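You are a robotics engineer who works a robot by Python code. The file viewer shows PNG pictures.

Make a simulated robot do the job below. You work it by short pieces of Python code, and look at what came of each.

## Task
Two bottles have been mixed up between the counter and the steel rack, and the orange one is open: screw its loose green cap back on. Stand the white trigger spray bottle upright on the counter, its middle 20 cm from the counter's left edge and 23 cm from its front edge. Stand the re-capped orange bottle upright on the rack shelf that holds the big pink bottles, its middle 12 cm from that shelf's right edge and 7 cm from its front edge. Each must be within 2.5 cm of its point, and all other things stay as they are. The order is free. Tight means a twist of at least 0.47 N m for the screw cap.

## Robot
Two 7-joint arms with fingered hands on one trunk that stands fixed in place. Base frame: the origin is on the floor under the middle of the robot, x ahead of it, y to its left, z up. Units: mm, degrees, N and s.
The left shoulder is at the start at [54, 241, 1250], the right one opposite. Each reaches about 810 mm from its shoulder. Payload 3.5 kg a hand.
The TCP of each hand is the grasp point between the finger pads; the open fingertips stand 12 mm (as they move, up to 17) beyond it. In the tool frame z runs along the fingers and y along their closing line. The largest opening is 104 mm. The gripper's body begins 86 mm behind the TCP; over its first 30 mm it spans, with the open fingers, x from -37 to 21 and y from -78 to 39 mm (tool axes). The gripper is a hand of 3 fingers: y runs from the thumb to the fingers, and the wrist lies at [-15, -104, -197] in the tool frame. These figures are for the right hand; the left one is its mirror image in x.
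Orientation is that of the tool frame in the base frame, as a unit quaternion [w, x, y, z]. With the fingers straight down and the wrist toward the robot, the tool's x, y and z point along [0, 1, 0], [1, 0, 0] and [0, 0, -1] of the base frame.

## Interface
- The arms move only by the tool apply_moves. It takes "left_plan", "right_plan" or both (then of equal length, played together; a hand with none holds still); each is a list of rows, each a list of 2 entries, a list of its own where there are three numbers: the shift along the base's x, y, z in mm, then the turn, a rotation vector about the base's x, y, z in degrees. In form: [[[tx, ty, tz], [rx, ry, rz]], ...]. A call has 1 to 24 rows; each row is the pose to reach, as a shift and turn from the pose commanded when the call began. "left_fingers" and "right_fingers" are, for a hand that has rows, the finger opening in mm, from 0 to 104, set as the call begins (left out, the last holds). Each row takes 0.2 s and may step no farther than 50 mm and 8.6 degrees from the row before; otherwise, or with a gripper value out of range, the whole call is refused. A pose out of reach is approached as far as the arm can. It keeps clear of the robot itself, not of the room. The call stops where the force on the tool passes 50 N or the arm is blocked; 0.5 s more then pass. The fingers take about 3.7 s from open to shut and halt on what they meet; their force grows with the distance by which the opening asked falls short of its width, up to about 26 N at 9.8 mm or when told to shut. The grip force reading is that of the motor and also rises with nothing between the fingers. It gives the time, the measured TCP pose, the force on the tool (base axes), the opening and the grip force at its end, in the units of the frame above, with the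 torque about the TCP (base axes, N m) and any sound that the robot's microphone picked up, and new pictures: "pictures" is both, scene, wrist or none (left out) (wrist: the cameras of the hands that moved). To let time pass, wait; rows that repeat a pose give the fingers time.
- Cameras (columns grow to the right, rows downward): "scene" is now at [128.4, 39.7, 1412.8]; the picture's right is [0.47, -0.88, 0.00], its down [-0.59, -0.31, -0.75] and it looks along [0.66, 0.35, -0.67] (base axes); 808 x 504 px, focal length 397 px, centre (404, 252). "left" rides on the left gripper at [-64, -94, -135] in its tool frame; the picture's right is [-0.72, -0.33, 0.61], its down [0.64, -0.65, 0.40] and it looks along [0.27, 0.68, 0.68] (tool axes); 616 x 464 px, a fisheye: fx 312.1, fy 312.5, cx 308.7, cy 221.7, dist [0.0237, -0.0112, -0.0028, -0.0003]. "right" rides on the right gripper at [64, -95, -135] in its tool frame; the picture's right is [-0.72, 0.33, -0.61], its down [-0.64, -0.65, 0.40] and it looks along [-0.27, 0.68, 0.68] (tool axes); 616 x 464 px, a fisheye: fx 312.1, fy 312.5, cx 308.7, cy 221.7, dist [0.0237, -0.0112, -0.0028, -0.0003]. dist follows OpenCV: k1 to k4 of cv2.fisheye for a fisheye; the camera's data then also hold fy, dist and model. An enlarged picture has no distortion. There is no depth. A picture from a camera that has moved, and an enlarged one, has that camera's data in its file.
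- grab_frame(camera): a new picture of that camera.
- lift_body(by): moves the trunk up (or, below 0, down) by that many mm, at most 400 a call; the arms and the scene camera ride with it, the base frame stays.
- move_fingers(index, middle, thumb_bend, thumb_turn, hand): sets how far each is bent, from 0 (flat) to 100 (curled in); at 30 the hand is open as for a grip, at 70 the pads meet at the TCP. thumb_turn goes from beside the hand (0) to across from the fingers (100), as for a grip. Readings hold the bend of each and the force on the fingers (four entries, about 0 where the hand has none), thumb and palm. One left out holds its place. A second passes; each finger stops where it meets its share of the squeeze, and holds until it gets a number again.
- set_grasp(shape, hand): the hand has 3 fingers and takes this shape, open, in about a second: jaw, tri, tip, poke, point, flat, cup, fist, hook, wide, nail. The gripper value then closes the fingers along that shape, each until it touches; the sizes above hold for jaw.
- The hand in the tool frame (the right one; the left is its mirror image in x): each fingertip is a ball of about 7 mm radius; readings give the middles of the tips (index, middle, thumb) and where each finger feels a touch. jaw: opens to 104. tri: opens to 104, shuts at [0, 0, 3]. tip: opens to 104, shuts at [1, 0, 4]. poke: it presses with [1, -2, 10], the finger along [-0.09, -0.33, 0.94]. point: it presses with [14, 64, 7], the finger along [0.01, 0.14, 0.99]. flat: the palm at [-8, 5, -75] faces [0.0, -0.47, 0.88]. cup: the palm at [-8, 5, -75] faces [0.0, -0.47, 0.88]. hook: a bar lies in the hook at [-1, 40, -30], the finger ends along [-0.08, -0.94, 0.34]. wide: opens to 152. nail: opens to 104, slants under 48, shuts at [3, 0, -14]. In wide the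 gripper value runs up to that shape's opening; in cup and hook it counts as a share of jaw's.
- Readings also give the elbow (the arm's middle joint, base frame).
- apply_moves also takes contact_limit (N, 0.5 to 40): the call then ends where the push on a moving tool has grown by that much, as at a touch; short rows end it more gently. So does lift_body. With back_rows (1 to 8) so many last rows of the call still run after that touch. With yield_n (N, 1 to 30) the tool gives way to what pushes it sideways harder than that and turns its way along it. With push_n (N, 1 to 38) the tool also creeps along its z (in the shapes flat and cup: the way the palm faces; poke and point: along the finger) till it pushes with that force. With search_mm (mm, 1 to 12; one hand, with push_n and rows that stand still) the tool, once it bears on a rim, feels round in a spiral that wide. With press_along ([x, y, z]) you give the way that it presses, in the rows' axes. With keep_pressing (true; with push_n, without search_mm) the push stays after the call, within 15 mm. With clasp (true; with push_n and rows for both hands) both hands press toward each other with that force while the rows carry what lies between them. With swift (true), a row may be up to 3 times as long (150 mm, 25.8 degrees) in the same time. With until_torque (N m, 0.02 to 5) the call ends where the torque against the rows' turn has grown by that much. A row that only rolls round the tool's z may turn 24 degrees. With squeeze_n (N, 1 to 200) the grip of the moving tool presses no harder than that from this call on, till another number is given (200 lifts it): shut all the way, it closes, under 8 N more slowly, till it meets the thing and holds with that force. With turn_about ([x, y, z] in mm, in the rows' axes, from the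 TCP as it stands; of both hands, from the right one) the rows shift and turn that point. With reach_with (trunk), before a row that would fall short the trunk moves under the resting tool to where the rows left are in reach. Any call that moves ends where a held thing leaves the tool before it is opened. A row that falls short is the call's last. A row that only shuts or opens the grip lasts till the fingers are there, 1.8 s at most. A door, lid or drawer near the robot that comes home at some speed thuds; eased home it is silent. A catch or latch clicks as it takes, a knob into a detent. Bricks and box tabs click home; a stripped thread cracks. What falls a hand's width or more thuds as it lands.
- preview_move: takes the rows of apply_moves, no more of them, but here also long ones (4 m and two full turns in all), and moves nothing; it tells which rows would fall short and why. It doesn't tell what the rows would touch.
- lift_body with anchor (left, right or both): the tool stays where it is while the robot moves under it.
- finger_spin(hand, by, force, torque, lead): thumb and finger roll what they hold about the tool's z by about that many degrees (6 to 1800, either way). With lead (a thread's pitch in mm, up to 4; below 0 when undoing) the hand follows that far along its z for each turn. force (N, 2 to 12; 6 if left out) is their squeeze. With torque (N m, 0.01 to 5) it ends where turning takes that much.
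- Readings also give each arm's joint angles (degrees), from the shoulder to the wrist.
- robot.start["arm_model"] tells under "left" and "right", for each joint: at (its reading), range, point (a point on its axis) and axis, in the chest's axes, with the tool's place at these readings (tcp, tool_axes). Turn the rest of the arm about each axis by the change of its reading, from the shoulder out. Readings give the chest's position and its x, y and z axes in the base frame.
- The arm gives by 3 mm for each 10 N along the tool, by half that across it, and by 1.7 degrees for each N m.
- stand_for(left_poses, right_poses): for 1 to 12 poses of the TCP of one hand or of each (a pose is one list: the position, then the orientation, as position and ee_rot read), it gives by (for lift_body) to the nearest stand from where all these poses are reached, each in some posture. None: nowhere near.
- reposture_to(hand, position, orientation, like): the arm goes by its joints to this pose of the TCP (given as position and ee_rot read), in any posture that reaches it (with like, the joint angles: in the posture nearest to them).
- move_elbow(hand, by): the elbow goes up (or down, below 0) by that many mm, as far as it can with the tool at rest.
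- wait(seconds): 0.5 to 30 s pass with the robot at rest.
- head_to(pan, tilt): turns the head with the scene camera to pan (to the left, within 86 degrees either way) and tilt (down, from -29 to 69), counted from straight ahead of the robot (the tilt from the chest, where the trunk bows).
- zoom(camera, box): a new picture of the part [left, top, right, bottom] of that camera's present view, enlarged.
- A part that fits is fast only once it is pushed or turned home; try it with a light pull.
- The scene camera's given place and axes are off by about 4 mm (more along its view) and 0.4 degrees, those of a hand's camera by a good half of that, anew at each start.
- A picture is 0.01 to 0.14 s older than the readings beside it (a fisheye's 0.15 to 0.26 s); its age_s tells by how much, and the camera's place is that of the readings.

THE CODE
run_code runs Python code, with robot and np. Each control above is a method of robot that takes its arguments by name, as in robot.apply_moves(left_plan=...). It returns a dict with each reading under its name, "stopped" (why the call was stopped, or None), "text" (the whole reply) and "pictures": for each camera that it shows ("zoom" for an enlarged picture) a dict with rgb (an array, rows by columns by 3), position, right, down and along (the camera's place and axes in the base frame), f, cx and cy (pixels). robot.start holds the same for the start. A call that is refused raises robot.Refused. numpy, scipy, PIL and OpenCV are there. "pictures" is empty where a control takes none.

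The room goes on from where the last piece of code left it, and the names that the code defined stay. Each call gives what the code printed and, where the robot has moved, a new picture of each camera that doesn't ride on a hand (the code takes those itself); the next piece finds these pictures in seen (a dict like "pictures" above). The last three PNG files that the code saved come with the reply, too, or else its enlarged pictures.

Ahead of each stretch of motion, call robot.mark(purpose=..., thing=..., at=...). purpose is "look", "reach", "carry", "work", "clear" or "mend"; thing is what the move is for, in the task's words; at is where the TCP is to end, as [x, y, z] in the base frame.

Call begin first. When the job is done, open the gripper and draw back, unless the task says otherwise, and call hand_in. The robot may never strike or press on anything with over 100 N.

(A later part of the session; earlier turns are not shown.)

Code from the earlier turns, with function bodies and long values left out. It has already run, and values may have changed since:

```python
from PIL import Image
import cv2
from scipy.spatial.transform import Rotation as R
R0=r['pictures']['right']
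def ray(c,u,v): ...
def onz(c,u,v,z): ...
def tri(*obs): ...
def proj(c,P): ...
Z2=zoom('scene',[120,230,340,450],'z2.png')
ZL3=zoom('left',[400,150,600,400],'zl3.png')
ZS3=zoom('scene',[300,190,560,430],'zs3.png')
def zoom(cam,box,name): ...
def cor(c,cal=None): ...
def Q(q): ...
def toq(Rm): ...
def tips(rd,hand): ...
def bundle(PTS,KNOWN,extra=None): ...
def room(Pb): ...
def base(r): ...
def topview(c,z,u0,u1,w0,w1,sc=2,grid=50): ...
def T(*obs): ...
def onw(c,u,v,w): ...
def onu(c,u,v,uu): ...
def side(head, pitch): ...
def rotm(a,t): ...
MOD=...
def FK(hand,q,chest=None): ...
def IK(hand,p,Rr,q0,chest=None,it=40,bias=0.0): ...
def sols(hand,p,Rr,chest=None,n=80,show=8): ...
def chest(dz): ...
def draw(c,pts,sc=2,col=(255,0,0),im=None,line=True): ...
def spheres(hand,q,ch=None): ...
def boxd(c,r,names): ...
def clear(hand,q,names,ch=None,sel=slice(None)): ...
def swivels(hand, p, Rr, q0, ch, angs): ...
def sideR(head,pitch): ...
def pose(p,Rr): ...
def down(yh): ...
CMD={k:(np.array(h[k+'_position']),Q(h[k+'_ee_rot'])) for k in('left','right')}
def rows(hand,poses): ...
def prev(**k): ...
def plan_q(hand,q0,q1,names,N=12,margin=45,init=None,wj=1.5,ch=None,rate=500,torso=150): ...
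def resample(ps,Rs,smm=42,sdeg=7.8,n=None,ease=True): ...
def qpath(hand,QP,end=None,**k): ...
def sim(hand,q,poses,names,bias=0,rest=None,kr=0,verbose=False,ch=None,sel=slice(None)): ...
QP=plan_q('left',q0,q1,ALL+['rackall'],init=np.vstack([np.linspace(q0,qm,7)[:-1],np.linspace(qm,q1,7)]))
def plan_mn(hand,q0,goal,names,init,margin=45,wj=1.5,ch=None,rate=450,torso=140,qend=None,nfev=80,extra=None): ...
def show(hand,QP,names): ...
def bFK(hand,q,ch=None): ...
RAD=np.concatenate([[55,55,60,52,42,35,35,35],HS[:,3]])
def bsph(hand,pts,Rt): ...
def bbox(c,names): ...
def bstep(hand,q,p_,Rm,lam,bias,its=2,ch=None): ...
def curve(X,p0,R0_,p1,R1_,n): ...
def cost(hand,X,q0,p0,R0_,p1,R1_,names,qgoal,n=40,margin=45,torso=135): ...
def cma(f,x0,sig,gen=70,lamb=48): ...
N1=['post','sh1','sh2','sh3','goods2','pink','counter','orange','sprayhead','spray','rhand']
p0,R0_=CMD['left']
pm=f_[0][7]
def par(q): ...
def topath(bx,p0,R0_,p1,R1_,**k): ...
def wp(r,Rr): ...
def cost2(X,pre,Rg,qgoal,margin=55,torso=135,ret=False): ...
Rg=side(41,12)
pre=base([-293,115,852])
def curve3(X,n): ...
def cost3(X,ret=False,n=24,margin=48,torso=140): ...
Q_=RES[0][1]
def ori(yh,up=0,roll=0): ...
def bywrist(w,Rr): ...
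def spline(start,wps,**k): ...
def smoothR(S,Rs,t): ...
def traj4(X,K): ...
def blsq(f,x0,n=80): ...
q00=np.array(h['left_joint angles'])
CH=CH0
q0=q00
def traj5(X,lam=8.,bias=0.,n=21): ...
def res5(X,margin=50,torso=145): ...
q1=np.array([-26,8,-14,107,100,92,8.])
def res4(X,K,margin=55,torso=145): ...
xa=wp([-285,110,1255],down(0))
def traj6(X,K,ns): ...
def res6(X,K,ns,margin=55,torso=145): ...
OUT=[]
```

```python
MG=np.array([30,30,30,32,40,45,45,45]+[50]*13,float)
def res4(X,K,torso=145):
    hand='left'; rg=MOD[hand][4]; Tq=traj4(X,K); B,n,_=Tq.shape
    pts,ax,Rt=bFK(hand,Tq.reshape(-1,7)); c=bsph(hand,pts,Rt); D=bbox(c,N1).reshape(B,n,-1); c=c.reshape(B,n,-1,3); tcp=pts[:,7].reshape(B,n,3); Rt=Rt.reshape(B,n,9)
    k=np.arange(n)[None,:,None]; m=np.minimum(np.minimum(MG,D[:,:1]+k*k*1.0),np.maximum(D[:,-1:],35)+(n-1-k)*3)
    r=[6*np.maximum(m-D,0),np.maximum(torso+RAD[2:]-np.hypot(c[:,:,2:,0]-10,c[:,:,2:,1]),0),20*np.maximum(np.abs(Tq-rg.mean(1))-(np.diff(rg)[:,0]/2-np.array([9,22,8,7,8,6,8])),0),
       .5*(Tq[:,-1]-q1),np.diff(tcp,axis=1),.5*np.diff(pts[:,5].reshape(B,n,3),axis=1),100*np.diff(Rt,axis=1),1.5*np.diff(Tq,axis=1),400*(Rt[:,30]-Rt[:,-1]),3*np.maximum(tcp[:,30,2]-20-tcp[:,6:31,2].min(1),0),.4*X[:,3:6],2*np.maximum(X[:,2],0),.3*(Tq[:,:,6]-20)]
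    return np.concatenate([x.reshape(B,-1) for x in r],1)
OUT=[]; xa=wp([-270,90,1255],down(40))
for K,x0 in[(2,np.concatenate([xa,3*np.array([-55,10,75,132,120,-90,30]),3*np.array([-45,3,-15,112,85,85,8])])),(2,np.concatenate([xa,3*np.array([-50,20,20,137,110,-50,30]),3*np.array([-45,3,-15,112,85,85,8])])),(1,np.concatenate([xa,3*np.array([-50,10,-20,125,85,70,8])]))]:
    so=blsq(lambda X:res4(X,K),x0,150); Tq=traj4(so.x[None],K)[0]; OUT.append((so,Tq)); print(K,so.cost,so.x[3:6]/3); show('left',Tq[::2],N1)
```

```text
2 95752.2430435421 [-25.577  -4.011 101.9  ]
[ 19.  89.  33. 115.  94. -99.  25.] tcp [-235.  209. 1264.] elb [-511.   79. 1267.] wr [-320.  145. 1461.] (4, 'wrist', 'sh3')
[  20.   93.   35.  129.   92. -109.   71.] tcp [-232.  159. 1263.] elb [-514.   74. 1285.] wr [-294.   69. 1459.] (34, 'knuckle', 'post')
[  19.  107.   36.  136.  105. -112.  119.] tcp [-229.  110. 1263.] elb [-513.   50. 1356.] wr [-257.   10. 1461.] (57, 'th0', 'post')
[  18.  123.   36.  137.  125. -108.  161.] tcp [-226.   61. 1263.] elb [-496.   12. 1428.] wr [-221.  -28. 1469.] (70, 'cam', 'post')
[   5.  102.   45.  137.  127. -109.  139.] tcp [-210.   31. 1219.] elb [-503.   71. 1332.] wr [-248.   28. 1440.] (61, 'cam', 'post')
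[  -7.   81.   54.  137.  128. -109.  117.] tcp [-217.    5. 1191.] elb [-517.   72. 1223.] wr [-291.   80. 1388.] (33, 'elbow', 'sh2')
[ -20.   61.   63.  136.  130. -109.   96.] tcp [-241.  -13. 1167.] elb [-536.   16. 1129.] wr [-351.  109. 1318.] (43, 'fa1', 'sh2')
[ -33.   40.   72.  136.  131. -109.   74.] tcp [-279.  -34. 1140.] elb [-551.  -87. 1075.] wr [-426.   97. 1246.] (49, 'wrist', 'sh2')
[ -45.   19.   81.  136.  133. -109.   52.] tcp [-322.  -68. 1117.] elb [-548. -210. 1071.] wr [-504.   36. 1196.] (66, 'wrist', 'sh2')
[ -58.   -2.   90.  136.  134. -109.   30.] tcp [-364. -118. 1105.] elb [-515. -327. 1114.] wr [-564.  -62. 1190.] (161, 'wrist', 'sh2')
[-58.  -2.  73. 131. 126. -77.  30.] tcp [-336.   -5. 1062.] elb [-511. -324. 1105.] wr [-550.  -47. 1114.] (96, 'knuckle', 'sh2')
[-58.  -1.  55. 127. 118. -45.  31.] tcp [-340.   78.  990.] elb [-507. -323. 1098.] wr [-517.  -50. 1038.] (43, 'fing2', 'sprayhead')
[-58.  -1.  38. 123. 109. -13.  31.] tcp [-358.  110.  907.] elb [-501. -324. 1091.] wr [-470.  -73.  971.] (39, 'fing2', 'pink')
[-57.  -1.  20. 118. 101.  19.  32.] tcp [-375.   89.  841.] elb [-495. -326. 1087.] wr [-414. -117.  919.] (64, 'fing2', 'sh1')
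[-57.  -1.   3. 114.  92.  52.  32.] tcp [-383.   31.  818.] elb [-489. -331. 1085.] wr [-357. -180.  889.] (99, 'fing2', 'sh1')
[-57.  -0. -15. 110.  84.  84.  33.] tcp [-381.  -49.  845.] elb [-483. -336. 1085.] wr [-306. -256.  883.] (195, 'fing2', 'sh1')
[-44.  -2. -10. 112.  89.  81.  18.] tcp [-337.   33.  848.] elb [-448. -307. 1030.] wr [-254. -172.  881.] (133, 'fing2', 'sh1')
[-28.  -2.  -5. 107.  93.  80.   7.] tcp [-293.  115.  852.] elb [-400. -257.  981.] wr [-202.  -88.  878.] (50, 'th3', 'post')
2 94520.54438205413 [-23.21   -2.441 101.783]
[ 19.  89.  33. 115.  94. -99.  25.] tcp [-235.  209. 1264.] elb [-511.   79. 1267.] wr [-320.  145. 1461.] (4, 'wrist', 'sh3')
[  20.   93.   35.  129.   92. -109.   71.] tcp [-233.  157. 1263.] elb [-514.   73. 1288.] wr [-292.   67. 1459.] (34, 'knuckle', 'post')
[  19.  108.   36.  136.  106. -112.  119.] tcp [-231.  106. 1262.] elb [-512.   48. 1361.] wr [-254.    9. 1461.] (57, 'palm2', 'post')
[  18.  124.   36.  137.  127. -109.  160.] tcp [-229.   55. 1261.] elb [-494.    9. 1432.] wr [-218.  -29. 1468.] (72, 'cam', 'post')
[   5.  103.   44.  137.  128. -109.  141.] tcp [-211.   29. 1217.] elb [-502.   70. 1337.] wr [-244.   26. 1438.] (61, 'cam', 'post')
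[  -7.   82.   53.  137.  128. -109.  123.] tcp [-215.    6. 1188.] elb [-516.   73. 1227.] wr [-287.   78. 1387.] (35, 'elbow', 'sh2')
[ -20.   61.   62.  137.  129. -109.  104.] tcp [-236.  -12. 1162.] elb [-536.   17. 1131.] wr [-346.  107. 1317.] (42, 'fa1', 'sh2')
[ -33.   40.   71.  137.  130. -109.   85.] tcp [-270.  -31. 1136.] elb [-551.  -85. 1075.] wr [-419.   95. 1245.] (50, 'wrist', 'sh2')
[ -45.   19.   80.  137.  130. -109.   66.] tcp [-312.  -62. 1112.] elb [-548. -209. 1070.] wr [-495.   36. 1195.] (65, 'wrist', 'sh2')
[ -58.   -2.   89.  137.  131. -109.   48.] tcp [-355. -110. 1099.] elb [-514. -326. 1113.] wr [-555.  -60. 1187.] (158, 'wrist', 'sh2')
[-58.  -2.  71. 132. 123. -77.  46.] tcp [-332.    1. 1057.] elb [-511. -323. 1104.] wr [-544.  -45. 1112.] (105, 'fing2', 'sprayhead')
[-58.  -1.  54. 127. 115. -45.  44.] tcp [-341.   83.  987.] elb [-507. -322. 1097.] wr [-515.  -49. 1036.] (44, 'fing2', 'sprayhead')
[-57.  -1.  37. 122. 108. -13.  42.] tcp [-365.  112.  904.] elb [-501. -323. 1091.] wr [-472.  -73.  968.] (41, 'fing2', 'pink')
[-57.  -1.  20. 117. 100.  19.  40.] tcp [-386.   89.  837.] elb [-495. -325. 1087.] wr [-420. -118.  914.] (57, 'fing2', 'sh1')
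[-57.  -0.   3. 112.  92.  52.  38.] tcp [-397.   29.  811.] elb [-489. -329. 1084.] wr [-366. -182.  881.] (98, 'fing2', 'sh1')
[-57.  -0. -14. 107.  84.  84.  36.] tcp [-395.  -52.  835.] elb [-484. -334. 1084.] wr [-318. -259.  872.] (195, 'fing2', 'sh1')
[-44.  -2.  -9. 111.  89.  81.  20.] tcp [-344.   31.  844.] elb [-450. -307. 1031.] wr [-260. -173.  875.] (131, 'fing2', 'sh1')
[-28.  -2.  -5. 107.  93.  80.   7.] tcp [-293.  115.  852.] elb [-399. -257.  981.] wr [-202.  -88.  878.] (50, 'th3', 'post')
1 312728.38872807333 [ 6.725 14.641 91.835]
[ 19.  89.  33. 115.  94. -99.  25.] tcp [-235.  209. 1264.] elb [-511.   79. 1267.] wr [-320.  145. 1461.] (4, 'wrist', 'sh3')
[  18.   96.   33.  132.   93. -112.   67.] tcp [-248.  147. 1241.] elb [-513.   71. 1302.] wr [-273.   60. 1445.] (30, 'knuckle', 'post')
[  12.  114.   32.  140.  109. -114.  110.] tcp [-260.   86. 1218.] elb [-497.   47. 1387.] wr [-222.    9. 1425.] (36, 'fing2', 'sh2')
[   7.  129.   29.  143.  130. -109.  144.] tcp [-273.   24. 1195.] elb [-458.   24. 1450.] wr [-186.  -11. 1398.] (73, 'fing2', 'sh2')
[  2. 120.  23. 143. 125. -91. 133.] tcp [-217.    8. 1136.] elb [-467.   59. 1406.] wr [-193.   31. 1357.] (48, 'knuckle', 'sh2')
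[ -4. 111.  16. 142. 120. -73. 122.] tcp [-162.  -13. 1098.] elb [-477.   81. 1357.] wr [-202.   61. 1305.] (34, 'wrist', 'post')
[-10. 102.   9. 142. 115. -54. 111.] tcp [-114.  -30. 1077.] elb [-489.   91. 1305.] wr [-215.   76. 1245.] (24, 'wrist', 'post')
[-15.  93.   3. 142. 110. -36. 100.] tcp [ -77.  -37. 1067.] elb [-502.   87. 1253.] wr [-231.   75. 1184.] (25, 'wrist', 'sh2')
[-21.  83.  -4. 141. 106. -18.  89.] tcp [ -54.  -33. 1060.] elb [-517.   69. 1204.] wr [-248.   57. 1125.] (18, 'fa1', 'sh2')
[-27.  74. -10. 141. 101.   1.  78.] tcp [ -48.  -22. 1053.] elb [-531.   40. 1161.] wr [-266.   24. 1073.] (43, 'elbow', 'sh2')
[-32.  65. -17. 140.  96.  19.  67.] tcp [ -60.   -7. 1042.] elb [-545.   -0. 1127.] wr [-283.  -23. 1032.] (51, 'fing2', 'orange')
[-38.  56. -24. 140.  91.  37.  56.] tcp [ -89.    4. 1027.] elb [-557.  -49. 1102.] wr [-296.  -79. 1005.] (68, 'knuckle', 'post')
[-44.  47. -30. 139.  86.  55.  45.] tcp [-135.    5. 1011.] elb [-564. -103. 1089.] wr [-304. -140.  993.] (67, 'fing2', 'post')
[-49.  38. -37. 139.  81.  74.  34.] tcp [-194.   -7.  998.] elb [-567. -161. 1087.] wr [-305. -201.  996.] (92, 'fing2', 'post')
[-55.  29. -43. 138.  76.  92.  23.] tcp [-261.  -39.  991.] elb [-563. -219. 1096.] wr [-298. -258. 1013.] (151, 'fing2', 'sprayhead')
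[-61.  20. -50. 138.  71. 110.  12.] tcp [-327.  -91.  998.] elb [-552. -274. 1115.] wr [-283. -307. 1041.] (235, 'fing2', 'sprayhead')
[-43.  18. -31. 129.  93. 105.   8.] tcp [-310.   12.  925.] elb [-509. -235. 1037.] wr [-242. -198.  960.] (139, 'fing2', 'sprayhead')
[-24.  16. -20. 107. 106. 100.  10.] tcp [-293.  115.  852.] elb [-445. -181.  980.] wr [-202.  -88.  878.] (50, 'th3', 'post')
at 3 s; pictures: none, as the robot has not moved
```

```python
MG=np.array([35,35,35,38,42,48,48,48]+[55]*13,float)
def dev(T_):
    a,b=T_[:,:1],T_[:,-1:]; return np.linalg.norm(T_-(a+(b-a)*np.linspace(0,1,T_.shape[1])[None,:,None]),axis=2)
def res4(X,K,torso=150):
    hand='left'; rg=MOD[hand][4]; Tq=traj4(X,K); B,n,_=Tq.shape
    pts,ax,Rt=bFK(hand,Tq.reshape(-1,7)); c=bsph(hand,pts,Rt); D=bbox(c,N1).reshape(B,n,-1); c=c.reshape(B,n,-1,3); tcp=pts[:,7].reshape(B,n,3); Rt=Rt.reshape(B,n,9)
    k=np.arange(n)[None,:,None]; m=np.minimum(np.minimum(MG,D[:,:1]+k*k*1.0),np.maximum(D[:,-1:],35)+(n-1-k)*3)
    r=[6*np.maximum(m-D,0),np.maximum(torso+RAD[2:]-np.hypot(c[:,:,2:,0]-10,c[:,:,2:,1]),0),20*np.maximum(np.abs(Tq-rg.mean(1))-(np.diff(rg)[:,0]/2-np.array([11,26,10,9,10,9,20])),0),
       .5*(Tq[:,-1]-q1),1.3*np.diff(tcp,axis=1),.5*np.diff(pts[:,5].reshape(B,n,3),axis=1),100*np.diff(Rt,axis=1),1.5*np.diff(Tq,axis=1),100*(Rt[:,30]-Rt[:,-1]),20*np.maximum(48-Tq[:,30,5],0),
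       3*np.maximum(tcp[:,30,2]-20-tcp[:,6:31,2].min(1),0),.3*X[:,3:6],2*np.maximum(X[:,2]+5,0),.2*(Tq[:,:,6]-20),4*np.maximum(dev(tcp[:,6:19])-130,0),4*np.maximum(dev(tcp[:,18:31])-130,0)]
    return np.concatenate([x.reshape(B,-1) for x in r],1)
so=blsq(lambda X:res4(X,2),OUT[1][0].x,200); Tq=traj4(so.x[None],2)[0]; print(so.cost,so.x[:3],so.x[3:6]/3); show('left',Tq,N1)
XA=so.x.copy()
PA=resample([p0,p0+XA[:3]],R.concatenate([R0_,R.from_rotvec(XA[3:6]/3,degrees=True)*R0_])); print(len(PA)); sim('left',q0,PA,N1,verbose=True)
for b in(2,8): sim('left',q0,PA,N1,bias=b)
sim('left',q0,PA,N1,rest=q0,kr=.1); sim('left',q0,PA,N1,rest=np.array([0,20,0,90,0,0,0.]),kr=.03)
print(prev(left=PA))
for i in(18,30):
    f=FK('left',Tq[i]); print(robot.stand_for(left_poses=[pose(f[0][7],R.from_matrix(f[2]))])['text'])
```

```text
226652.4175037991 [-139.319 -139.253   -9.375] [-21.221  11.939  98.395]
[ 19.  89.  33. 115.  94. -99.  25.] tcp [-235.  209. 1264.] elb [-511.   79. 1267.] wr [-320.  145. 1461.] (4, 'wrist', 'sh3')
[  20.   91.   34.  122.   93. -105.   48.] tcp [-235.  176. 1262.] elb [-512.   76. 1278.] wr [-304.  104. 1462.] (16, 'wrist', 'sh3')
[  20.   96.   35.  128.   97. -109.   71.] tcp [-235.  143. 1260.] elb [-515.   69. 1303.] wr [-286.   68. 1465.] (28, 'knuckle', 'post')
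[  20.  103.   35.  132.  105. -112.   94.] tcp [-235.  110. 1259.] elb [-515.   58. 1336.] wr [-269.   37. 1467.] (44, 'knuckle', 'post')
[  19.  110.   35.  134.  116. -112.  116.] tcp [-235.   77. 1257.] elb [-512.   43. 1370.] wr [-253.   11. 1470.] (60, 'palm2', 'post')
[  20.  117.   35.  136.  127. -110.  136.] tcp [-235.   44. 1256.] elb [-508.   25. 1401.] wr [-239.  -11. 1472.] (80, 'fing2', 'sh2')
[  22.  123.   33.  137.  138. -108.  154.] tcp [-235.   12. 1254.] elb [-504.    4. 1426.] wr [-230.  -28. 1474.] (86, 'cam', 'post')
[  15.  113.   38.  137.  137. -107.  146.] tcp [-221.    4. 1239.] elb [-504.   42. 1384.] wr [-238.   -2. 1462.] (81, 'cam', 'post')
[   8.  102.   43.  136.  136. -107.  138.] tcp [-212.   -3. 1228.] elb [-505.   68. 1334.] wr [-252.   27. 1446.] (74, 'cam', 'post')
[   2.   92.   48.  136.  135. -107.  130.] tcp [-208.   -8. 1218.] elb [-509.   79. 1280.] wr [-270.   55. 1423.] (63, 'cam', 'post')
[  -5.   82.   53.  136.  134. -106.  122.] tcp [-209.  -10. 1208.] elb [-516.   74. 1226.] wr [-292.   80. 1395.] (34, 'elbow', 'sh2')
[ -12.   72.   58.  136.  133. -106.  114.] tcp [-215.  -10. 1197.] elb [-524.   54. 1175.] wr [-320.  100. 1361.] (30, 'elbow', 'sh2')
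[ -19.   61.   63.  136.  132. -106.  106.] tcp [-225.   -8. 1184.] elb [-534.   20. 1131.] wr [-353.  111. 1324.] (41, 'fa1', 'sh2')
[ -25.   51.   68.  135.  131. -105.   98.] tcp [-240.   -6. 1169.] elb [-543.  -26. 1098.] wr [-390.  112. 1286.] (47, 'palm2', 'sh2')
[ -32.   41.   73.  135.  130. -105.   90.] tcp [-260.   -7. 1152.] elb [-551.  -82. 1076.] wr [-430.  100. 1251.] (47, 'flange', 'sh2')
[ -39.   30.   78.  135.  129. -105.   82.] tcp [-285.  -12. 1133.] elb [-554. -143. 1068.] wr [-471.   76. 1222.] (44, 'wrist', 'sh2')
[ -46.   20.   83.  135.  128. -104.   74.] tcp [-314.  -23. 1116.] elb [-551. -206. 1074.] wr [-510.   39. 1203.] (66, 'wrist', 'sh2')
[ -52.   10.   88.  134.  127. -104.   66.] tcp [-346.  -41. 1101.] elb [-541. -268. 1092.] wr [-546.   -8. 1196.] (109, 'wrist', 'sh2')
[ -59.   -1.   93.  134.  125. -104.   59.] tcp [-379.  -66. 1092.] elb [-521. -324. 1120.] wr [-573.  -62. 1203.] (145, 'knuckle', 'sh2')
[-59.   0.  84. 132. 122. -90.  55.] tcp [-367.  -19. 1073.] elb [-521. -320. 1115.] wr [-568.  -49. 1165.] (116, 'knuckle', 'sh2')
[-58.   1.  75. 130. 119. -76.  52.] tcp [-358.   24. 1050.] elb [-521. -316. 1110.] wr [-559.  -39. 1127.] (97, 'fing2', 'sprayhead')
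[-58.   1.  66. 128. 116. -62.  49.] tcp [-352.   60. 1022.] elb [-521. -312. 1105.] wr [-544.  -34. 1088.] (64, 'fing2', 'sprayhead')
[-58.   2.  57. 126. 113. -48.  46.] tcp [-349.   88.  989.] elb [-520. -309. 1100.] wr [-526.  -34. 1050.] (48, 'fing2', 'sprayhead')
[-58.   3.  49. 124. 110. -34.  43.] tcp [-346.  106.  953.] elb [-518. -307. 1095.] wr [-504.  -39. 1014.] (38, 'fing2', 'spray')
[-57.   3.  40. 122. 107. -20.  40.] tcp [-343.  114.  915.] elb [-517. -305. 1091.] wr [-480.  -50.  981.] (37, 'fing2', 'spray')
[-57.   4.  31. 120. 104.  -6.  37.] tcp [-341.  112.  879.] elb [-515. -304. 1088.] wr [-453.  -67.  951.] (40, 'fing2', 'pink')
[-57.   5.  22. 118. 101.   8.  33.] tcp [-338.  101.  847.] elb [-513. -303. 1085.] wr [-426.  -89.  926.] (53, 'fing2', 'spray')
[-56.   5.  13. 116.  98.  22.  30.] tcp [-334.   81.  821.] elb [-512. -302. 1082.] wr [-399. -116.  905.] (48, 'fing2', 'sh1')
[-56.   6.   4. 114.  95.  36.  27.] tcp [-331.   54.  803.] elb [-510. -302. 1080.] wr [-374. -148.  890.] (58, 'fing2', 'sh1')
[-56.   7.  -4. 112.  92.  50.  24.] tcp [-329.   22.  795.] elb [-509. -302. 1079.] wr [-350. -184.  881.] (86, 'fing2', 'sh1')
[-55.   7. -13. 110.  88.  63.  21.] tcp [-327.  -14.  796.] elb [-508. -302. 1078.] wr [-330. -222.  877.] (124, 'fing2', 'sh1')
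[-50.   3. -11. 111.  90.  66.  16.] tcp [-318.   18.  810.] elb [-484. -304. 1055.] wr [-298. -194.  877.] (107, 'fing2', 'sh1')
[-44.   0.  -8. 111.  91.  70.  12.] tcp [-310.   50.  824.] elb [-456. -300. 1030.] wr [-266. -162.  877.] (96, 'fing2', 'sh1')
[-36.  -3.  -5. 110.  91.  73.   9.] tcp [-301.   83.  838.] elb [-424. -288. 1005.] wr [-233. -127.  877.] (78, 'fing2', 'spray')
[-28.  -5.  -2. 107.  91.  77.   7.] tcp [-293.  115.  852.] elb [-390. -267.  982.] wr [-202.  -88.  878.] (50, 'th3', 'post')
14
0 [  19.   90.   34.  116.   93. -100.   30.] tcp [-235.  202. 1264.] elb [-511.   78. 1268.] (3, 'wrist', 'sh3') 0
1 [  19.   91.   34.  120.   93. -103.   41.] tcp [-235.  186. 1263.] elb [-512.   77. 1273.] (9, 'wrist', 'sh3') 0
2 [  20.   92.   34.  123.   94. -106.   52.] tcp [-235.  171. 1262.] elb [-513.   75. 1281.] (19, 'wrist', 'sh3') 0
3 [  20.   94.   34.  126.   95. -108.   62.] tcp [-235.  156. 1261.] elb [-514.   72. 1292.] (26, 'knuckle', 'post') 0
4 [  20.   97.   34.  128.   98. -110.   73.] tcp [-235.  141. 1261.] elb [-515.   68. 1305.] (30, 'knuckle', 'post') 0
5 [  20.  100.   35.  130.  101. -111.   84.] tcp [-235.  126. 1260.] elb [-515.   64. 1320.] (37, 'knuckle', 'post') 0
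6 [  20.  103.   35.  132.  105. -112.   94.] tcp [-235.  111. 1259.] elb [-515.   58. 1336.] (44, 'knuckle', 'post') 0
7 [  20.  106.   35.  133.  110. -112.  104.] tcp [-235.   95. 1259.] elb [-514.   51. 1352.] (50, 'palm2', 'post') 0
8 [  20.  110.   35.  134.  115. -112.  114.] tcp [-235.   80. 1258.] elb [-513.   44. 1368.] (59, 'palm2', 'post') 0
9 [  20.  113.   34.  135.  120. -111.  124.] tcp [-235.   65. 1257.] elb [-511.   36. 1383.] (69, 'palm2', 'post') 0
10 [  21.  116.   34.  136.  125. -111.  133.] tcp [-235.   50. 1256.] elb [-509.   27. 1397.] (77, 'fing2', 'sh2') 0
11 [  21.  119.   34.  136.  130. -109.  141.] tcp [-235.   35. 1256.] elb [-507.   17. 1410.] (84, 'cam', 'post') 0
12 [  22.  122.   33.  136.  136. -108.  149.] tcp [-235.   20. 1255.] elb [-505.    7. 1422.] (85, 'cam', 'post') 0
13 [  23.  124.   32.  137.  138. -107.  153.] tcp [-235.   12. 1255.] elb [-504.    1. 1428.] (86, 'cam', 'post') 0
bias 0 kr 0 end [  23.  124.   32.  137.  138. -107.  153.] elbow [-504.    1. 1428.] worst (19, 'wrist', 'sh3', 2) err 0
bias 2 kr 0 end [  27.  128.   26.  137.  139. -104.  149.] elbow [-508.  -21. 1441.] worst (19, 'wrist', 'sh3', 2) err 0
bias 8 kr 0 end [ 33. 138.  17. 137. 141. -97. 141.] elbow [-507.  -66. 1465.] worst (19, 'wrist', 'sh3', 2) err 0
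bias 0 kr 0.1 end [  28.  130.   24.  137.  139. -102.  147.] elbow [-508.  -29. 1445.] worst (19, 'wrist', 'sh3', 2) err 0
bias 0 kr 0.03 end [  28.  129.   25.  137.  139. -103.  148.] elbow [-508.  -26. 1444.] worst (19, 'wrist', 'sh3', 2) err 0
every row is in reach
by: 0.0
by: 0.0
at 3 s; pictures: scene
```

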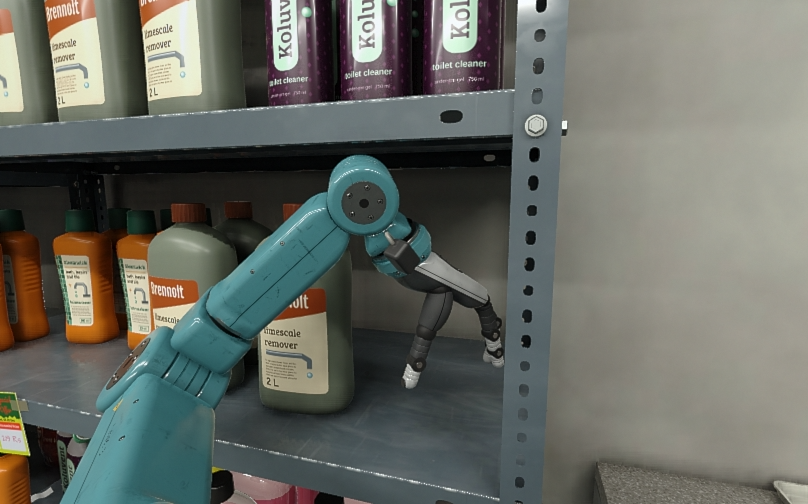

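```python
LAST={}
def brief(r,hands=('left','right')):
    global CH
    LAST.update(r); CH=(np.array(r['chest position']),np.array(r['chest axes']))
    print('t',r['time_s'],'stopped',r['stopped'],'chest',r['chest position'],r['chest axes'][2])
    known=('time_s','left_','right_','trunk travel','chest ','head pan')
    for ln in r['text'].split('\n'):
        if not ln.startswith(known) or 'touch' in ln or 'mean' in ln: print('  >>',ln)
    for k in hands:
        print(k,'room',room(r[k+'_position']).round(1),'err',(np.array(r[k+'_position'])-CMD[k][0]).round(1),(Q(r[k+'_ee_rot'])*CMD[k][1].inv()).as_rotvec(degrees=True).round(1),'F',r[k+'_wrist_force'],'T',r[k+'_torque'],'gap',r[k+'_finger_gap'],r[k+'_finger_force'],r[k+'_finger forces'])
        print('   q',r[k+'_joint angles'],'elbow',room(r[k+'_elbow']).round(0))
def move(left=None,right=None,**k):
    a={}
    if left: a['left_plan']=rows('left',left)
    if right: a['right_plan']=rows('right',right)
    r=robot.apply_moves(**a,**k); hs=[]
    for hd,ps in(('left',left),('right',right)):
        if ps: CMD[hd]=ps[-1]; hs.append(hd)
    brief(r,hs)
    for hd in hs:
        if r['stopped'] or 'push_n' in k or 'yield_n' in k or 'short' in r['text']: CMD[hd]=(np.array(r[hd+'_position']),Q(r[hd+'_ee_rot']))
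    for n_,c in r['pictures'].items(): c['cam']=n_
    return r
def grab(cam,name=None,sc=1.5):
    c=robot.grab_frame(camera=cam)['pictures'][cam]; c['cam']=cam
    if name: Image.fromarray(cv2.resize(c['rgb'],None,fx=sc,fy=sc,interpolation=cv2.INTER_CUBIC)).save(name)
    return c
PA=[(p_+[0,0,-min(6,2.5*(i+1))],R_) for i,(p_,R_) in enumerate(PA)]
robot.mark(purpose="reach",thing="white trigger spray bottle",at=[float(x) for x in base([-287,219,836]).round()])
r=move(left=PA,left_fingers=80)
L1=grab('left','l1.png')
f=FK('left',r['left_joint angles']); print(f[0][7]-r['left_position'],f[0][3]-r['left_elbow'])
```

```text
t 6.0 stopped None chest [33.2, -0.4, 1250.6] [0.0939, 0.0001, 0.9956]
  >> left joints allow a turn about the tool's z of: [20.0, -50.0]
left room [-236.    12.6 1248.1] err [-0.5  1.2 -0.5] [-0.2  0.1  0.1] F [-0.1, 0.0, 0.3] T [0.03, -0.02, 0.01] gap 79.2 0.1 [0.0, 0.0, 0.0, 0.0, 0.0, 0.0]
   q [30.4, 132.5, 20.5, 137.9, 139.3, -99.0, 145.2] elbow [-509.  -41. 1450.]
[ 0.248 -0.883 -0.403] [-1.214 -0.265  1.552]
at 6 s; pictures: scene, l1.png
```

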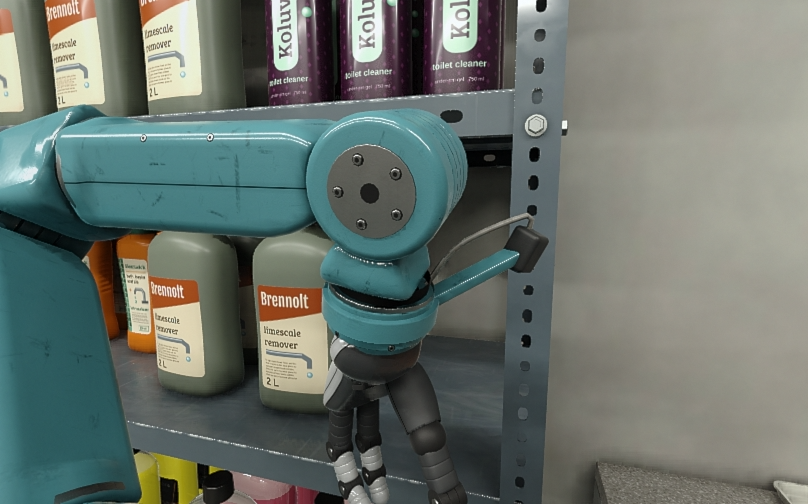

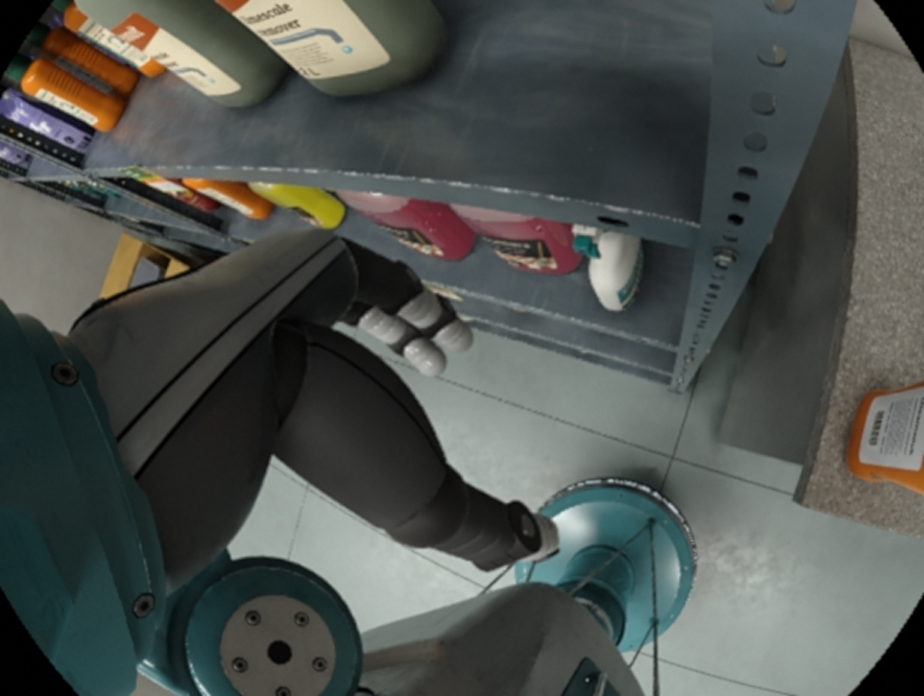

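```python
print('rod junction',T((ZL3,581,408),(R0,76,405),(L1,651/1.5,521/1.5)), tri((ZL3,581,408),(R0,76,405),(L1,651/1.5,521/1.5)))
print(proj(L1,[[0,0,0],[0,0,300],[0,0,700],[33,0,1100]])*1.5)
print('stool',room(onz(cor(L1),130/1.5,240/1.5,400)))
ZL5=zoom('left',[300,280,500,464],'zl5.png')
ZL6=zoom('left',[310,110,500,260],'zl6.png')
qa=np.array(r['left_joint angles']); q0=qa
def res7(X,K,ns,torso=150):
    hand='left'; rg=MOD[hand][4]; Tq=traj6(X,K,ns); B,n,_=Tq.shape
    pts,ax,Rt=bFK(hand,Tq.reshape(-1,7)); c=bsph(hand,pts,Rt); D=bbox(c,N1).reshape(B,n,-1); c=c.reshape(B,n,-1,3); tcp=pts[:,7].reshape(B,n,3); Rt=Rt.reshape(B,n,9)
    k=np.arange(n)[None,:,None]; m=np.minimum(np.minimum(MG,D[:,:1]+k*k*1.0),np.maximum(D[:,-1:],35)+(n-1-k)*3); I=np.concatenate([[0],np.cumsum(ns)])
    r=[6*np.maximum(m-D,0),np.maximum(torso+RAD[2:]-np.hypot(c[:,:,2:,0]-10,c[:,:,2:,1]),0),20*np.maximum(np.abs(Tq-rg.mean(1))-(np.diff(rg)[:,0]/2-np.array([11,26,10,6,10,9,20])),0),
       .5*(Tq[:,-1]-q1),1.3*np.diff(tcp,axis=1),.5*np.diff(pts[:,5].reshape(B,n,3),axis=1),100*np.diff(Rt,axis=1),1.5*np.diff(Tq,axis=1),100*(Rt[:,-5]-Rt[:,-1]),20*np.maximum(48-Tq[:,-5,5],0),
       3*np.maximum(tcp[:,-5,2]-20-tcp[:,:-4,2].min(1),0),.1*(Tq[:,:,6]-20)]+[4*np.maximum(dev(tcp[:,I[j]:I[j+1]+1])-150,0) for j in range(K)]
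    return np.concatenate([x.reshape(B,-1) for x in r],1)
OUT=[]
for K,ns,x0 in[(2,[12,12],XA[6:]),(1,[24],3*np.array([-55,20,-30,135,80,70,20.]))]:
    so=blsq(lambda X:res7(X,K,ns),x0,150); Tq=traj6(so.x[None],K,ns)[0]; OUT.append((so,Tq)); print(K,so.cost); show('left',Tq,N1)
```

```text
rod junction (array([-113.5, -187.1,  296.4]), [2.7, 0.7, 2.1]) (array([161.031,  70.083, 274.478]), [3.4, 2.8, 2.9])
[[612.365 544.35 ]
 [598.754 574.726]
 [563.077 647.105]
 [491.334 811.554]]
stool [-2688.267    16.625   400.   ]
zl5.png (616, 616, 3) 629.9
zl6.png (616, 616, 3) 845.3
2 153755.25971532724
[ 30. 132.  20. 138. 139. -99. 145.] tcp [-235.   12. 1248.] elb [-510.  -42. 1451.] wr [-231.  -27. 1468.] (85, 'cam', 'post')
[  23.  121.   27.  138.  138. -100.  138.] tcp [-217.    1. 1234.] elb [-507.   10. 1417.] wr [-231.   -7. 1457.] (89, 'cam', 'post')
[  16.  110.   33.  137.  137. -100.  131.] tcp [-205.  -10. 1223.] elb [-506.   49. 1371.] wr [-237.   17. 1443.] (80, 'knuckle', 'post')
[   8.   99.   39.  137.  136. -101.  124.] tcp [-199.  -17. 1215.] elb [-507.   73. 1316.] wr [-250.   42. 1425.] (70, 'knuckle', 'post')
[   1.   88.   45.  137.  135. -101.  117.] tcp [-197.  -21. 1209.] elb [-510.   80. 1258.] wr [-270.   68. 1400.] (55, 'elbow', 'sh2')
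[  -7.   77.   51.  137.  133. -102.  109.] tcp [-202.  -20. 1200.] elb [-517.   68. 1201.] wr [-296.   91. 1370.] (24, 'elbow', 'sh2')
[ -14.   66.   57.  136.  132. -102.  102.] tcp [-211.  -17. 1190.] elb [-527.   39. 1149.] wr [-328.  107. 1335.] (33, 'fa0', 'sh2')
[ -22.   55.   63.  136.  131. -103.   95.] tcp [-226.  -12. 1175.] elb [-537.   -5. 1107.] wr [-367.  112. 1296.] (49, 'palm2', 'sh2')
[ -29.   44.   70.  136.  130. -103.   88.] tcp [-248.  -10. 1157.] elb [-546.  -61. 1079.] wr [-410.  105. 1259.] (49, 'flange', 'sh2')
[ -36.   33.   76.  136.  129. -104.   81.] tcp [-275.  -13. 1137.] elb [-552. -126. 1066.] wr [-456.   82. 1227.] (43, 'wrist', 'sh2')
[ -44.   22.   82.  135.  127. -105.   73.] tcp [-307.  -23. 1117.] elb [-551. -194. 1069.] wr [-501.   45. 1206.] (61, 'wrist', 'sh2')
[ -51.   11.   88.  135.  126. -105.   66.] tcp [-343.  -42. 1101.] elb [-541. -261. 1088.] wr [-541.   -4. 1199.] (106, 'wrist', 'sh2')
[ -59.   -0.   94.  135.  125. -106.   59.] tcp [-381.  -71. 1091.] elb [-522. -323. 1118.] wr [-571.  -63. 1209.] (148, 'knuckle', 'sh2')
[-58.   0.  85. 133. 122. -91.  56.] tcp [-367.  -23. 1074.] elb [-522. -319. 1113.] wr [-567.  -48. 1171.] (117, 'knuckle', 'sh2')
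[-58.   1.  76. 131. 119. -77.  53.] tcp [-358.   21. 1052.] elb [-522. -315. 1108.] wr [-559.  -38. 1131.] (99, 'fing2', 'sprayhead')
[-58.   1.  67. 128. 116. -63.  50.] tcp [-352.   58. 1025.] elb [-521. -311. 1104.] wr [-545.  -33. 1092.] (65, 'fing2', 'sprayhead')
[-58.   2.  58. 126. 113. -49.  47.] tcp [-348.   87.  992.] elb [-520. -309. 1099.] wr [-527.  -33. 1053.] (47, 'fing2', 'sprayhead')
[-57.   3.  49. 124. 110. -35.  43.] tcp [-346.  106.  954.] elb [-518. -307. 1095.] wr [-505.  -38. 1015.] (38, 'fing2', 'spray')
[-57.   3.  40. 122. 107. -20.  40.] tcp [-344.  115.  916.] elb [-517. -305. 1091.] wr [-480.  -50.  981.] (37, 'fing2', 'spray')
[-57.   4.  31. 120. 104.  -6.  37.] tcp [-342.  112.  878.] elb [-515. -304. 1088.] wr [-454.  -68.  951.] (40, 'fing2', 'pink')
[-57.   4.  22. 118. 101.   8.  34.] tcp [-339.   99.  844.] elb [-513. -303. 1085.] wr [-426.  -91.  924.] (55, 'fing2', 'pink')
[-56.   5.  13. 116.  98.  22.  31.] tcp [-337.   77.  817.] elb [-511. -303. 1083.] wr [-399. -120.  903.] (46, 'fing2', 'sh1')
[-56.   6.   4. 114.  95.  36.  28.] tcp [-335.   48.  798.] elb [-510. -303. 1081.] wr [-373. -153.  888.] (61, 'fing2', 'sh1')
[-56.   6.  -5. 112.  92.  51.  24.] tcp [-333.   13.  789.] elb [-509. -304. 1080.] wr [-350. -191.  879.] (93, 'fing2', 'sh1')
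[-56.   7. -14. 109.  89.  65.  21.] tcp [-332.  -25.  790.] elb [-508. -305. 1079.] wr [-330. -232.  876.] (134, 'fing2', 'sh1')
[-51.   3. -12. 111.  91.  68.  17.] tcp [-322.   10.  806.] elb [-485. -306. 1057.] wr [-298. -201.  876.] (113, 'fing2', 'sh1')
[-44.   0.  -9. 111.  92.  71.  13.] tcp [-313.   45.  821.] elb [-457. -300. 1031.] wr [-266. -167.  877.] (98, 'fing2', 'sh1')
[-36.  -2.  -6. 110.  92.  74.   9.] tcp [-303.   80.  837.] elb [-426. -287. 1005.] wr [-233. -129.  877.] (81, 'fing2', 'spray')
[-28.  -4.  -3. 107.  91.  78.   7.] tcp [-293.  115.  852.] elb [-392. -265.  981.] wr [-202.  -88.  878.] (50, 'th3', 'post')
1 412658.44707083626
[ 30. 132.  20. 138. 139. -99. 145.] tcp [-235.   12. 1248.] elb [-510.  -42. 1451.] wr [-231.  -27. 1468.] (85, 'cam', 'post')
[ 27. 128.  18. 138. 138. -93. 139.] tcp [-211.   10. 1227.] elb [-507.  -18. 1440.] wr [-227.   -4. 1450.] (76, 'cam', 'post')
[ 23. 124.  16. 139. 137. -86. 133.] tcp [-189.    5. 1208.] elb [-504.    5. 1425.] wr [-224.   18. 1429.] (69, 'cam', 'post')
[ 19. 120.  14. 139. 136. -80. 126.] tcp [-168.   -2. 1192.] elb [-501.   25. 1409.] wr [-222.   37. 1405.] (59, 'knuckle', 'post')
[ 16. 116.  12. 139. 134. -73. 120.] tcp [-149.   -9. 1177.] elb [-499.   43. 1390.] wr [-220.   53. 1380.] (47, 'wrist', 'post')
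[ 12. 112.  10. 140. 133. -67. 113.] tcp [-131.  -18. 1164.] elb [-498.   57. 1369.] wr [-219.   67. 1352.] (35, 'wrist', 'post')
[  9. 108.   7. 140. 132. -60. 107.] tcp [-115.  -26. 1153.] elb [-497.   69. 1347.] wr [-219.   76. 1323.] (26, 'wrist', 'post')
[  5. 104.   5. 140. 131. -54. 101.] tcp [-101.  -33. 1143.] elb [-498.   78. 1323.] wr [-219.   83. 1293.] (21, 'wrist', 'post')
[  1. 100.   3. 140. 129. -48.  94.] tcp [ -88.  -40. 1134.] elb [-499.   84. 1299.] wr [-221.   86. 1263.] (20, 'wrist', 'post')
[ -2.  96.   1. 141. 128. -41.  88.] tcp [ -77.  -45. 1126.] elb [-501.   86. 1275.] wr [-224.   85. 1232.] (22, 'wrist', 'post')
[ -6.  92.  -1. 141. 127. -35.  82.] tcp [ -67.  -49. 1118.] elb [-504.   85. 1251.] wr [-228.   81. 1202.] (28, 'wrist', 'sh2')
[-10.  88.  -3. 141. 126. -28.  75.] tcp [ -59.  -51. 1110.] elb [-508.   81. 1227.] wr [-233.   73. 1174.] (20, 'fa1', 'sh2')
[-13.  83.  -6. 142. 124. -22.  69.] tcp [ -53.  -53. 1101.] elb [-513.   73. 1204.] wr [-239.   63. 1146.] (15, 'fa1', 'sh2')
[-17.  79.  -8. 142. 123. -15.  63.] tcp [ -48.  -53. 1091.] elb [-518.   63. 1183.] wr [-245.   49. 1121.] (22, 'fa0', 'sh2')
[-21.  75. -10. 142. 122.  -9.  56.] tcp [ -46.  -51. 1081.] elb [-524.   49. 1163.] wr [-253.   32. 1098.] (34, 'elbow', 'sh2')
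[-24.  71. -12. 143. 121.  -3.  50.] tcp [ -45.  -50. 1069.] elb [-531.   33. 1145.] wr [-260.   13. 1077.] (50, 'elbow', 'sh2')
[-28.  67. -14. 143. 119.   4.  44.] tcp [ -47.  -47. 1056.] elb [-538.   14. 1130.] wr [-267.   -8. 1060.] (54, 'fing2', 'orange')
[-32.  63. -16. 143. 118.  10.  37.] tcp [ -52.  -45. 1041.] elb [-544.   -7. 1117.] wr [-275.  -31. 1045.] (56, 'fing2', 'orange')
[-35.  59. -19. 144. 117.  17.  31.] tcp [ -59.  -43. 1025.] elb [-551.  -30. 1107.] wr [-282.  -55. 1033.] (62, 'fing2', 'orange')
[-39.  55. -21. 144. 115.  23.  25.] tcp [ -69.  -42. 1008.] elb [-558.  -55. 1099.] wr [-289.  -80. 1025.] (69, 'fing2', 'counter')
[-42.  51. -23. 144. 114.  30.  18.] tcp [-82. -42. 991.] elb [-563.  -81. 1095.] wr [-295. -106. 1020.] (73, 'fing2', 'counter')
[-46.  47. -25. 145. 113.  36.  12.] tcp [-99. -44. 972.] elb [-568. -108. 1094.] wr [-300. -131. 1018.] (88, 'fing2', 'counter')
[-50.  43. -27. 145. 112.  42.   6.] tcp [-118.  -48.  954.] elb [-572. -135. 1096.] wr [-304. -156. 1019.] (112, 'fing2', 'counter')
[-53.  39. -29. 145. 110.  49.  -1.] tcp [-141.  -56.  937.] elb [-575. -163. 1100.] wr [-306. -180. 1022.] (129, 'fing2', 'post')
[-57.  34. -32. 146. 109.  55.  -7.] tcp [-167.  -66.  921.] elb [-576. -191. 1108.] wr [-308. -203. 1028.] (141, 'fing2', 'post')
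[-55.  25. -28. 139. 103.  62.  -3.] tcp [-198.  -21.  904.] elb [-553. -232. 1087.] wr [-290. -202.  998.] (114, 'fing2', 'post')
[-49.  15. -23. 131. 100.  70.   0.] tcp [-230.   24.  887.] elb [-516. -257. 1054.] wr [-262. -183.  962.] (92, 'fing2', 'sprayhead')
[-39.   8. -16. 121.  98.  78.   3.] tcp [-261.   70.  869.] elb [-468. -262. 1016.] wr [-231. -146.  921.] (68, 'fing2', 'sprayhead')
[-27.   2.  -8. 107.  96.  85.   7.] tcp [-293.  115.  852.] elb [-413. -241.  979.] wr [-202.  -88.  878.] (50, 'th3', 'post')
at 6 s; pictures: zl5.png, zl6.png
```

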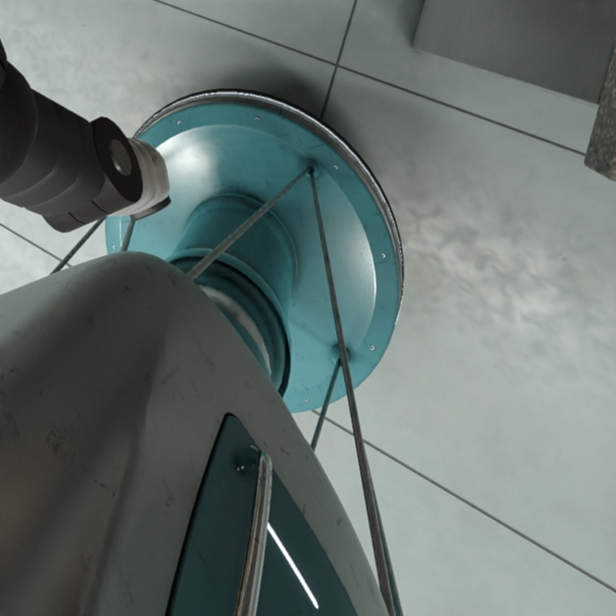

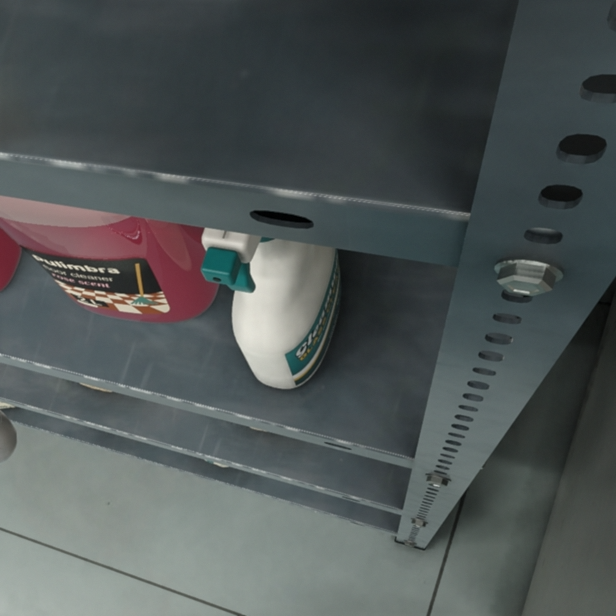

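```python
def plane_(c,a,b):
    o,d1=ray(cor(c),*a); _,d2=ray(cor(c),*b); n=np.cross(d1,d2); return n/np.linalg.norm(n)
for a,b in(((190,272),(20,440)),((393,616),(105,455))):
    d=np.cross(plane_(ZL5,(311,170),a),plane_(R0,(76,405),b)); print('rod dir',d/np.linalg.norm(d)*np.sign(d[2]))
print('nozzle',T((Z2,297,187),(ZS3,343.5,155.5),(ZL6,216.5,278.5)),'trigger',T((Z2,331,230),(ZS3,350,198),(ZL6,241,290)),'boltL',T((Z2,600,411),(ZS3,471,443),(ZL3,232,325),(ZL6,437,481)))
Tq=OUT[0][1]
def repost(hand,q):
    f=FK(hand,q); p_,R_=f[0][7],R.from_matrix(f[2])
    r=robot.reposture_to(hand=hand,position=[float(x) for x in p_],orientation=toq(R_),like=[float(x) for x in q]); CMD[hand]=(p_,R_); brief(r,[hand]); return r
r=repost('left',Tq[12]); print(Tq[12])
```

```text
rod dir [-0.1    0.12   0.988]
rod dir [-0.049 -0.266  0.963]
nozzle (array([-285.6,  161.3, 1006.9]), [0.6, 0.2, 0.4]) trigger (array([-285.9,  175. ,  950.6]), [0.5, 0.8, 0.4]) boltL (array([-161.5,  136.1,  718.2]), [0.6, 1.5, 2.1, 1.9])
Traceback (most recent call last):
  File "code33", line 11, in <module>
    r=repost('left',Tq[12]); print(Tq[12])
  File "code33", line 10, in repost
    r=robot.reposture_to(hand=hand,position=[float(x) for x in p_],orientation=toq(R_),like=[float(x) for x in q]); CMD[hand]=(p_,R_); brief(r,[hand]); return r
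Refused: it found no way there; nothing moved
at 6 s; pictures: scene
```

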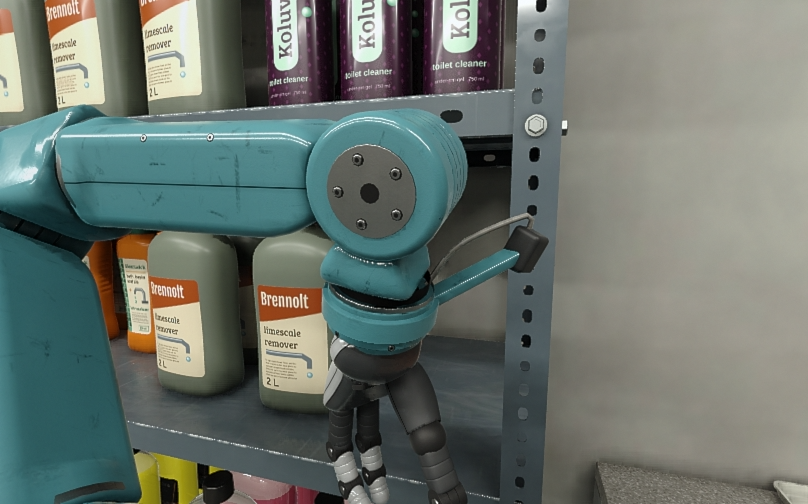

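```python
print('in counter',robot.stand_for(right_poses=[pose(base([150,40,860]),sideR(60,20))])['text'])
print('in shelf',robot.stand_for(left_poses=[pose(base([-289,300,1145]),side(30,0))])['text'])
CMD['left']=PA[-1]
PB=qpath('left',Tq[:13]); print(len(PB))
for b in(0,2,4,8): sim('left',qa,PB,N1,bias=b,verbose=(b==4))
print(prev(left=PB))
# which elbow rule fits the exit that was made?
for b in(2,3,4,5): sim('left',q00,PA,N1,bias=b)
for kr in(.01,.03,.06): sim('left',q00,PA,N1,rest=MOD['left'][4].mean(1),kr=kr)
print(qa)
```

```text
in counter by: -100.0
in shelf by: 0.0
18
bias 0 kr 0 end [ -48.    1.  100.  135.  124. -115.   66.] elbow [-507. -299. 1073.] worst (-14, 'elbow', 'sh2', 8) err 0
bias 2 kr 0 end [ -48.    1.  100.  135.  124. -115.   66.] elbow [-507. -299. 1073.] worst (-15, 'elbow', 'sh2', 8) err 0
0 [ 30. 132.  20. 138. 139. -98. 142.] tcp [-230.   10. 1245.] elb [-509.  -38. 1450.] (86, 'cam', 'post') 0
1 [ 28. 129.  21. 138. 139. -96. 137.] tcp [-222.    4. 1239.] elb [-509.  -24. 1442.] (88, 'cam', 'post') 0
2 [ 27. 126.  20. 137. 139. -95. 131.] tcp [-214.   -1. 1233.] elb [-510.  -10. 1430.] (89, 'cam', 'post') 0
3 [ 26. 122.  20. 137. 139. -94. 126.] tcp [-208.   -7. 1227.] elb [-512.    4. 1416.] (84, 'knuckle', 'post') 0
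4 [ 26. 118.  18. 137. 139. -93. 121.] tcp [-203.  -12. 1222.] elb [-516.   19. 1397.] (77, 'knuckle', 'post') 0
5 [ 27. 112.  16. 137. 139. -93. 117.] tcp [-199.  -16. 1218.] elb [-520.   33. 1371.] (72, 'knuckle', 'post') 0
6 [ 31. 105.  12. 137. 138. -94. 114.] tcp [-197.  -19. 1214.] elb [-524.   50. 1335.] (68, 'knuckle', 'post') 0
7 [  42.   80.    8.  137.  133. -108.  123.] tcp [-197.  -21. 1209.] elb [-487.   98. 1228.] (20, 'elbow', 'sh2') 0
8 [  28.   70.   25.  137.  132. -112.  122.] tcp [-199.  -21. 1204.] elb [-473.   96. 1173.] (-12, 'elbow', 'sh2') 0
9 [  19.   60.   35.  136.  131. -115.  119.] tcp [-205.  -19. 1197.] elb [-464.   81. 1124.] (-3, 'fa0', 'sh2') 0
10 [   8.   54.   46.  136.  130. -115.  112.] tcp [-214.  -16. 1187.] elb [-473.   50. 1087.] (13, 'fa1', 'sh2') 0
11 [  -3.   46.   57.  136.  129. -115.  104.] tcp [-230.  -12. 1173.] elb [-485.    7. 1055.] (36, 'fa2', 'sh2') 0
12 [ -13.   37.   67.  136.  128. -115.   97.] tcp [-251.  -10. 1155.] elb [-498.  -48. 1033.] (47, 'fa4', 'sh2') 0
13 [ -23.   29.   76.  136.  127. -115.   89.] tcp [-278.  -14. 1135.] elb [-509. -109. 1023.] (43, 'wrist', 'sh2') 0
14 [ -31.   20.   84.  135.  126. -115.   82.] tcp [-308.  -23. 1117.] elb [-516. -170. 1027.] (62, 'wrist', 'sh2') 0
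15 [ -38.   12.   91.  135.  125. -115.   75.] tcp [-338.  -39. 1103.] elb [-516. -227. 1040.] (99, 'wrist', 'sh2') 0
16 [ -45.    4.   97.  135.  124. -115.   69.] tcp [-367.  -60. 1094.] elb [-511. -277. 1061.] (134, 'palm2', 'sh2') 0
17 [ -48.    1.  100.  135.  124. -115.   66.] tcp [-381.  -71. 1091.] elb [-507. -299. 1073.] (148, 'knuckle', 'sh2') 0
bias 4 kr 0 end [ -48.    1.  100.  135.  124. -115.   66.] elbow [-507. -299. 1073.] worst (-12, 'elbow', 'sh2', 8) err 0
bias 8 kr 0 end [  54.  147. -116.  127.  164.  -59.    1.] elbow [-575. -150. 1398.] worst (43, 'wrist', 'sh2', 13) err 57
every row is in reach
bias 2 kr 0 end [  26.  127.   27.  138.  138. -103.  150.] elbow [-508.  -16. 1437.] worst (23, 'wrist', 'sh3', 2) err 0
bias 3 kr 0 end [  28.  129.   24.  138.  139. -102.  148.] elbow [-509.  -26. 1443.] worst (23, 'wrist', 'sh3', 2) err 0
bias 4 kr 0 end [  29.  131.   22.  138.  139. -100.  147.] elbow [-509.  -35. 1448.] worst (23, 'wrist', 'sh3', 2) err 0
bias 5 kr 0 end [ 30. 133.  21. 138. 139. -99. 145.] elbow [-509.  -44. 1453.] worst (23, 'wrist', 'sh3', 2) err 0
bias 0 kr 0.01 end [  28.  129.   24.  138.  139. -102.  148.] elbow [-509.  -27. 1443.] worst (23, 'wrist', 'sh3', 2) err 0
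bias 0 kr 0.03 end [ 33. 139.  15. 138. 141. -94. 140.] elbow [-506.  -73. 1468.] worst (23, 'wrist', 'sh3', 2) err 0
bias 0 kr 0.06 end [ 35. 145.  11. 138. 143. -90. 134.] elbow [-500. -102. 1481.] worst (23, 'wrist', 'sh3', 2) err 0
[ 30.4 132.5  20.5 137.9 139.3 -99.  145.2]
at 6 s; pictures: scene
```

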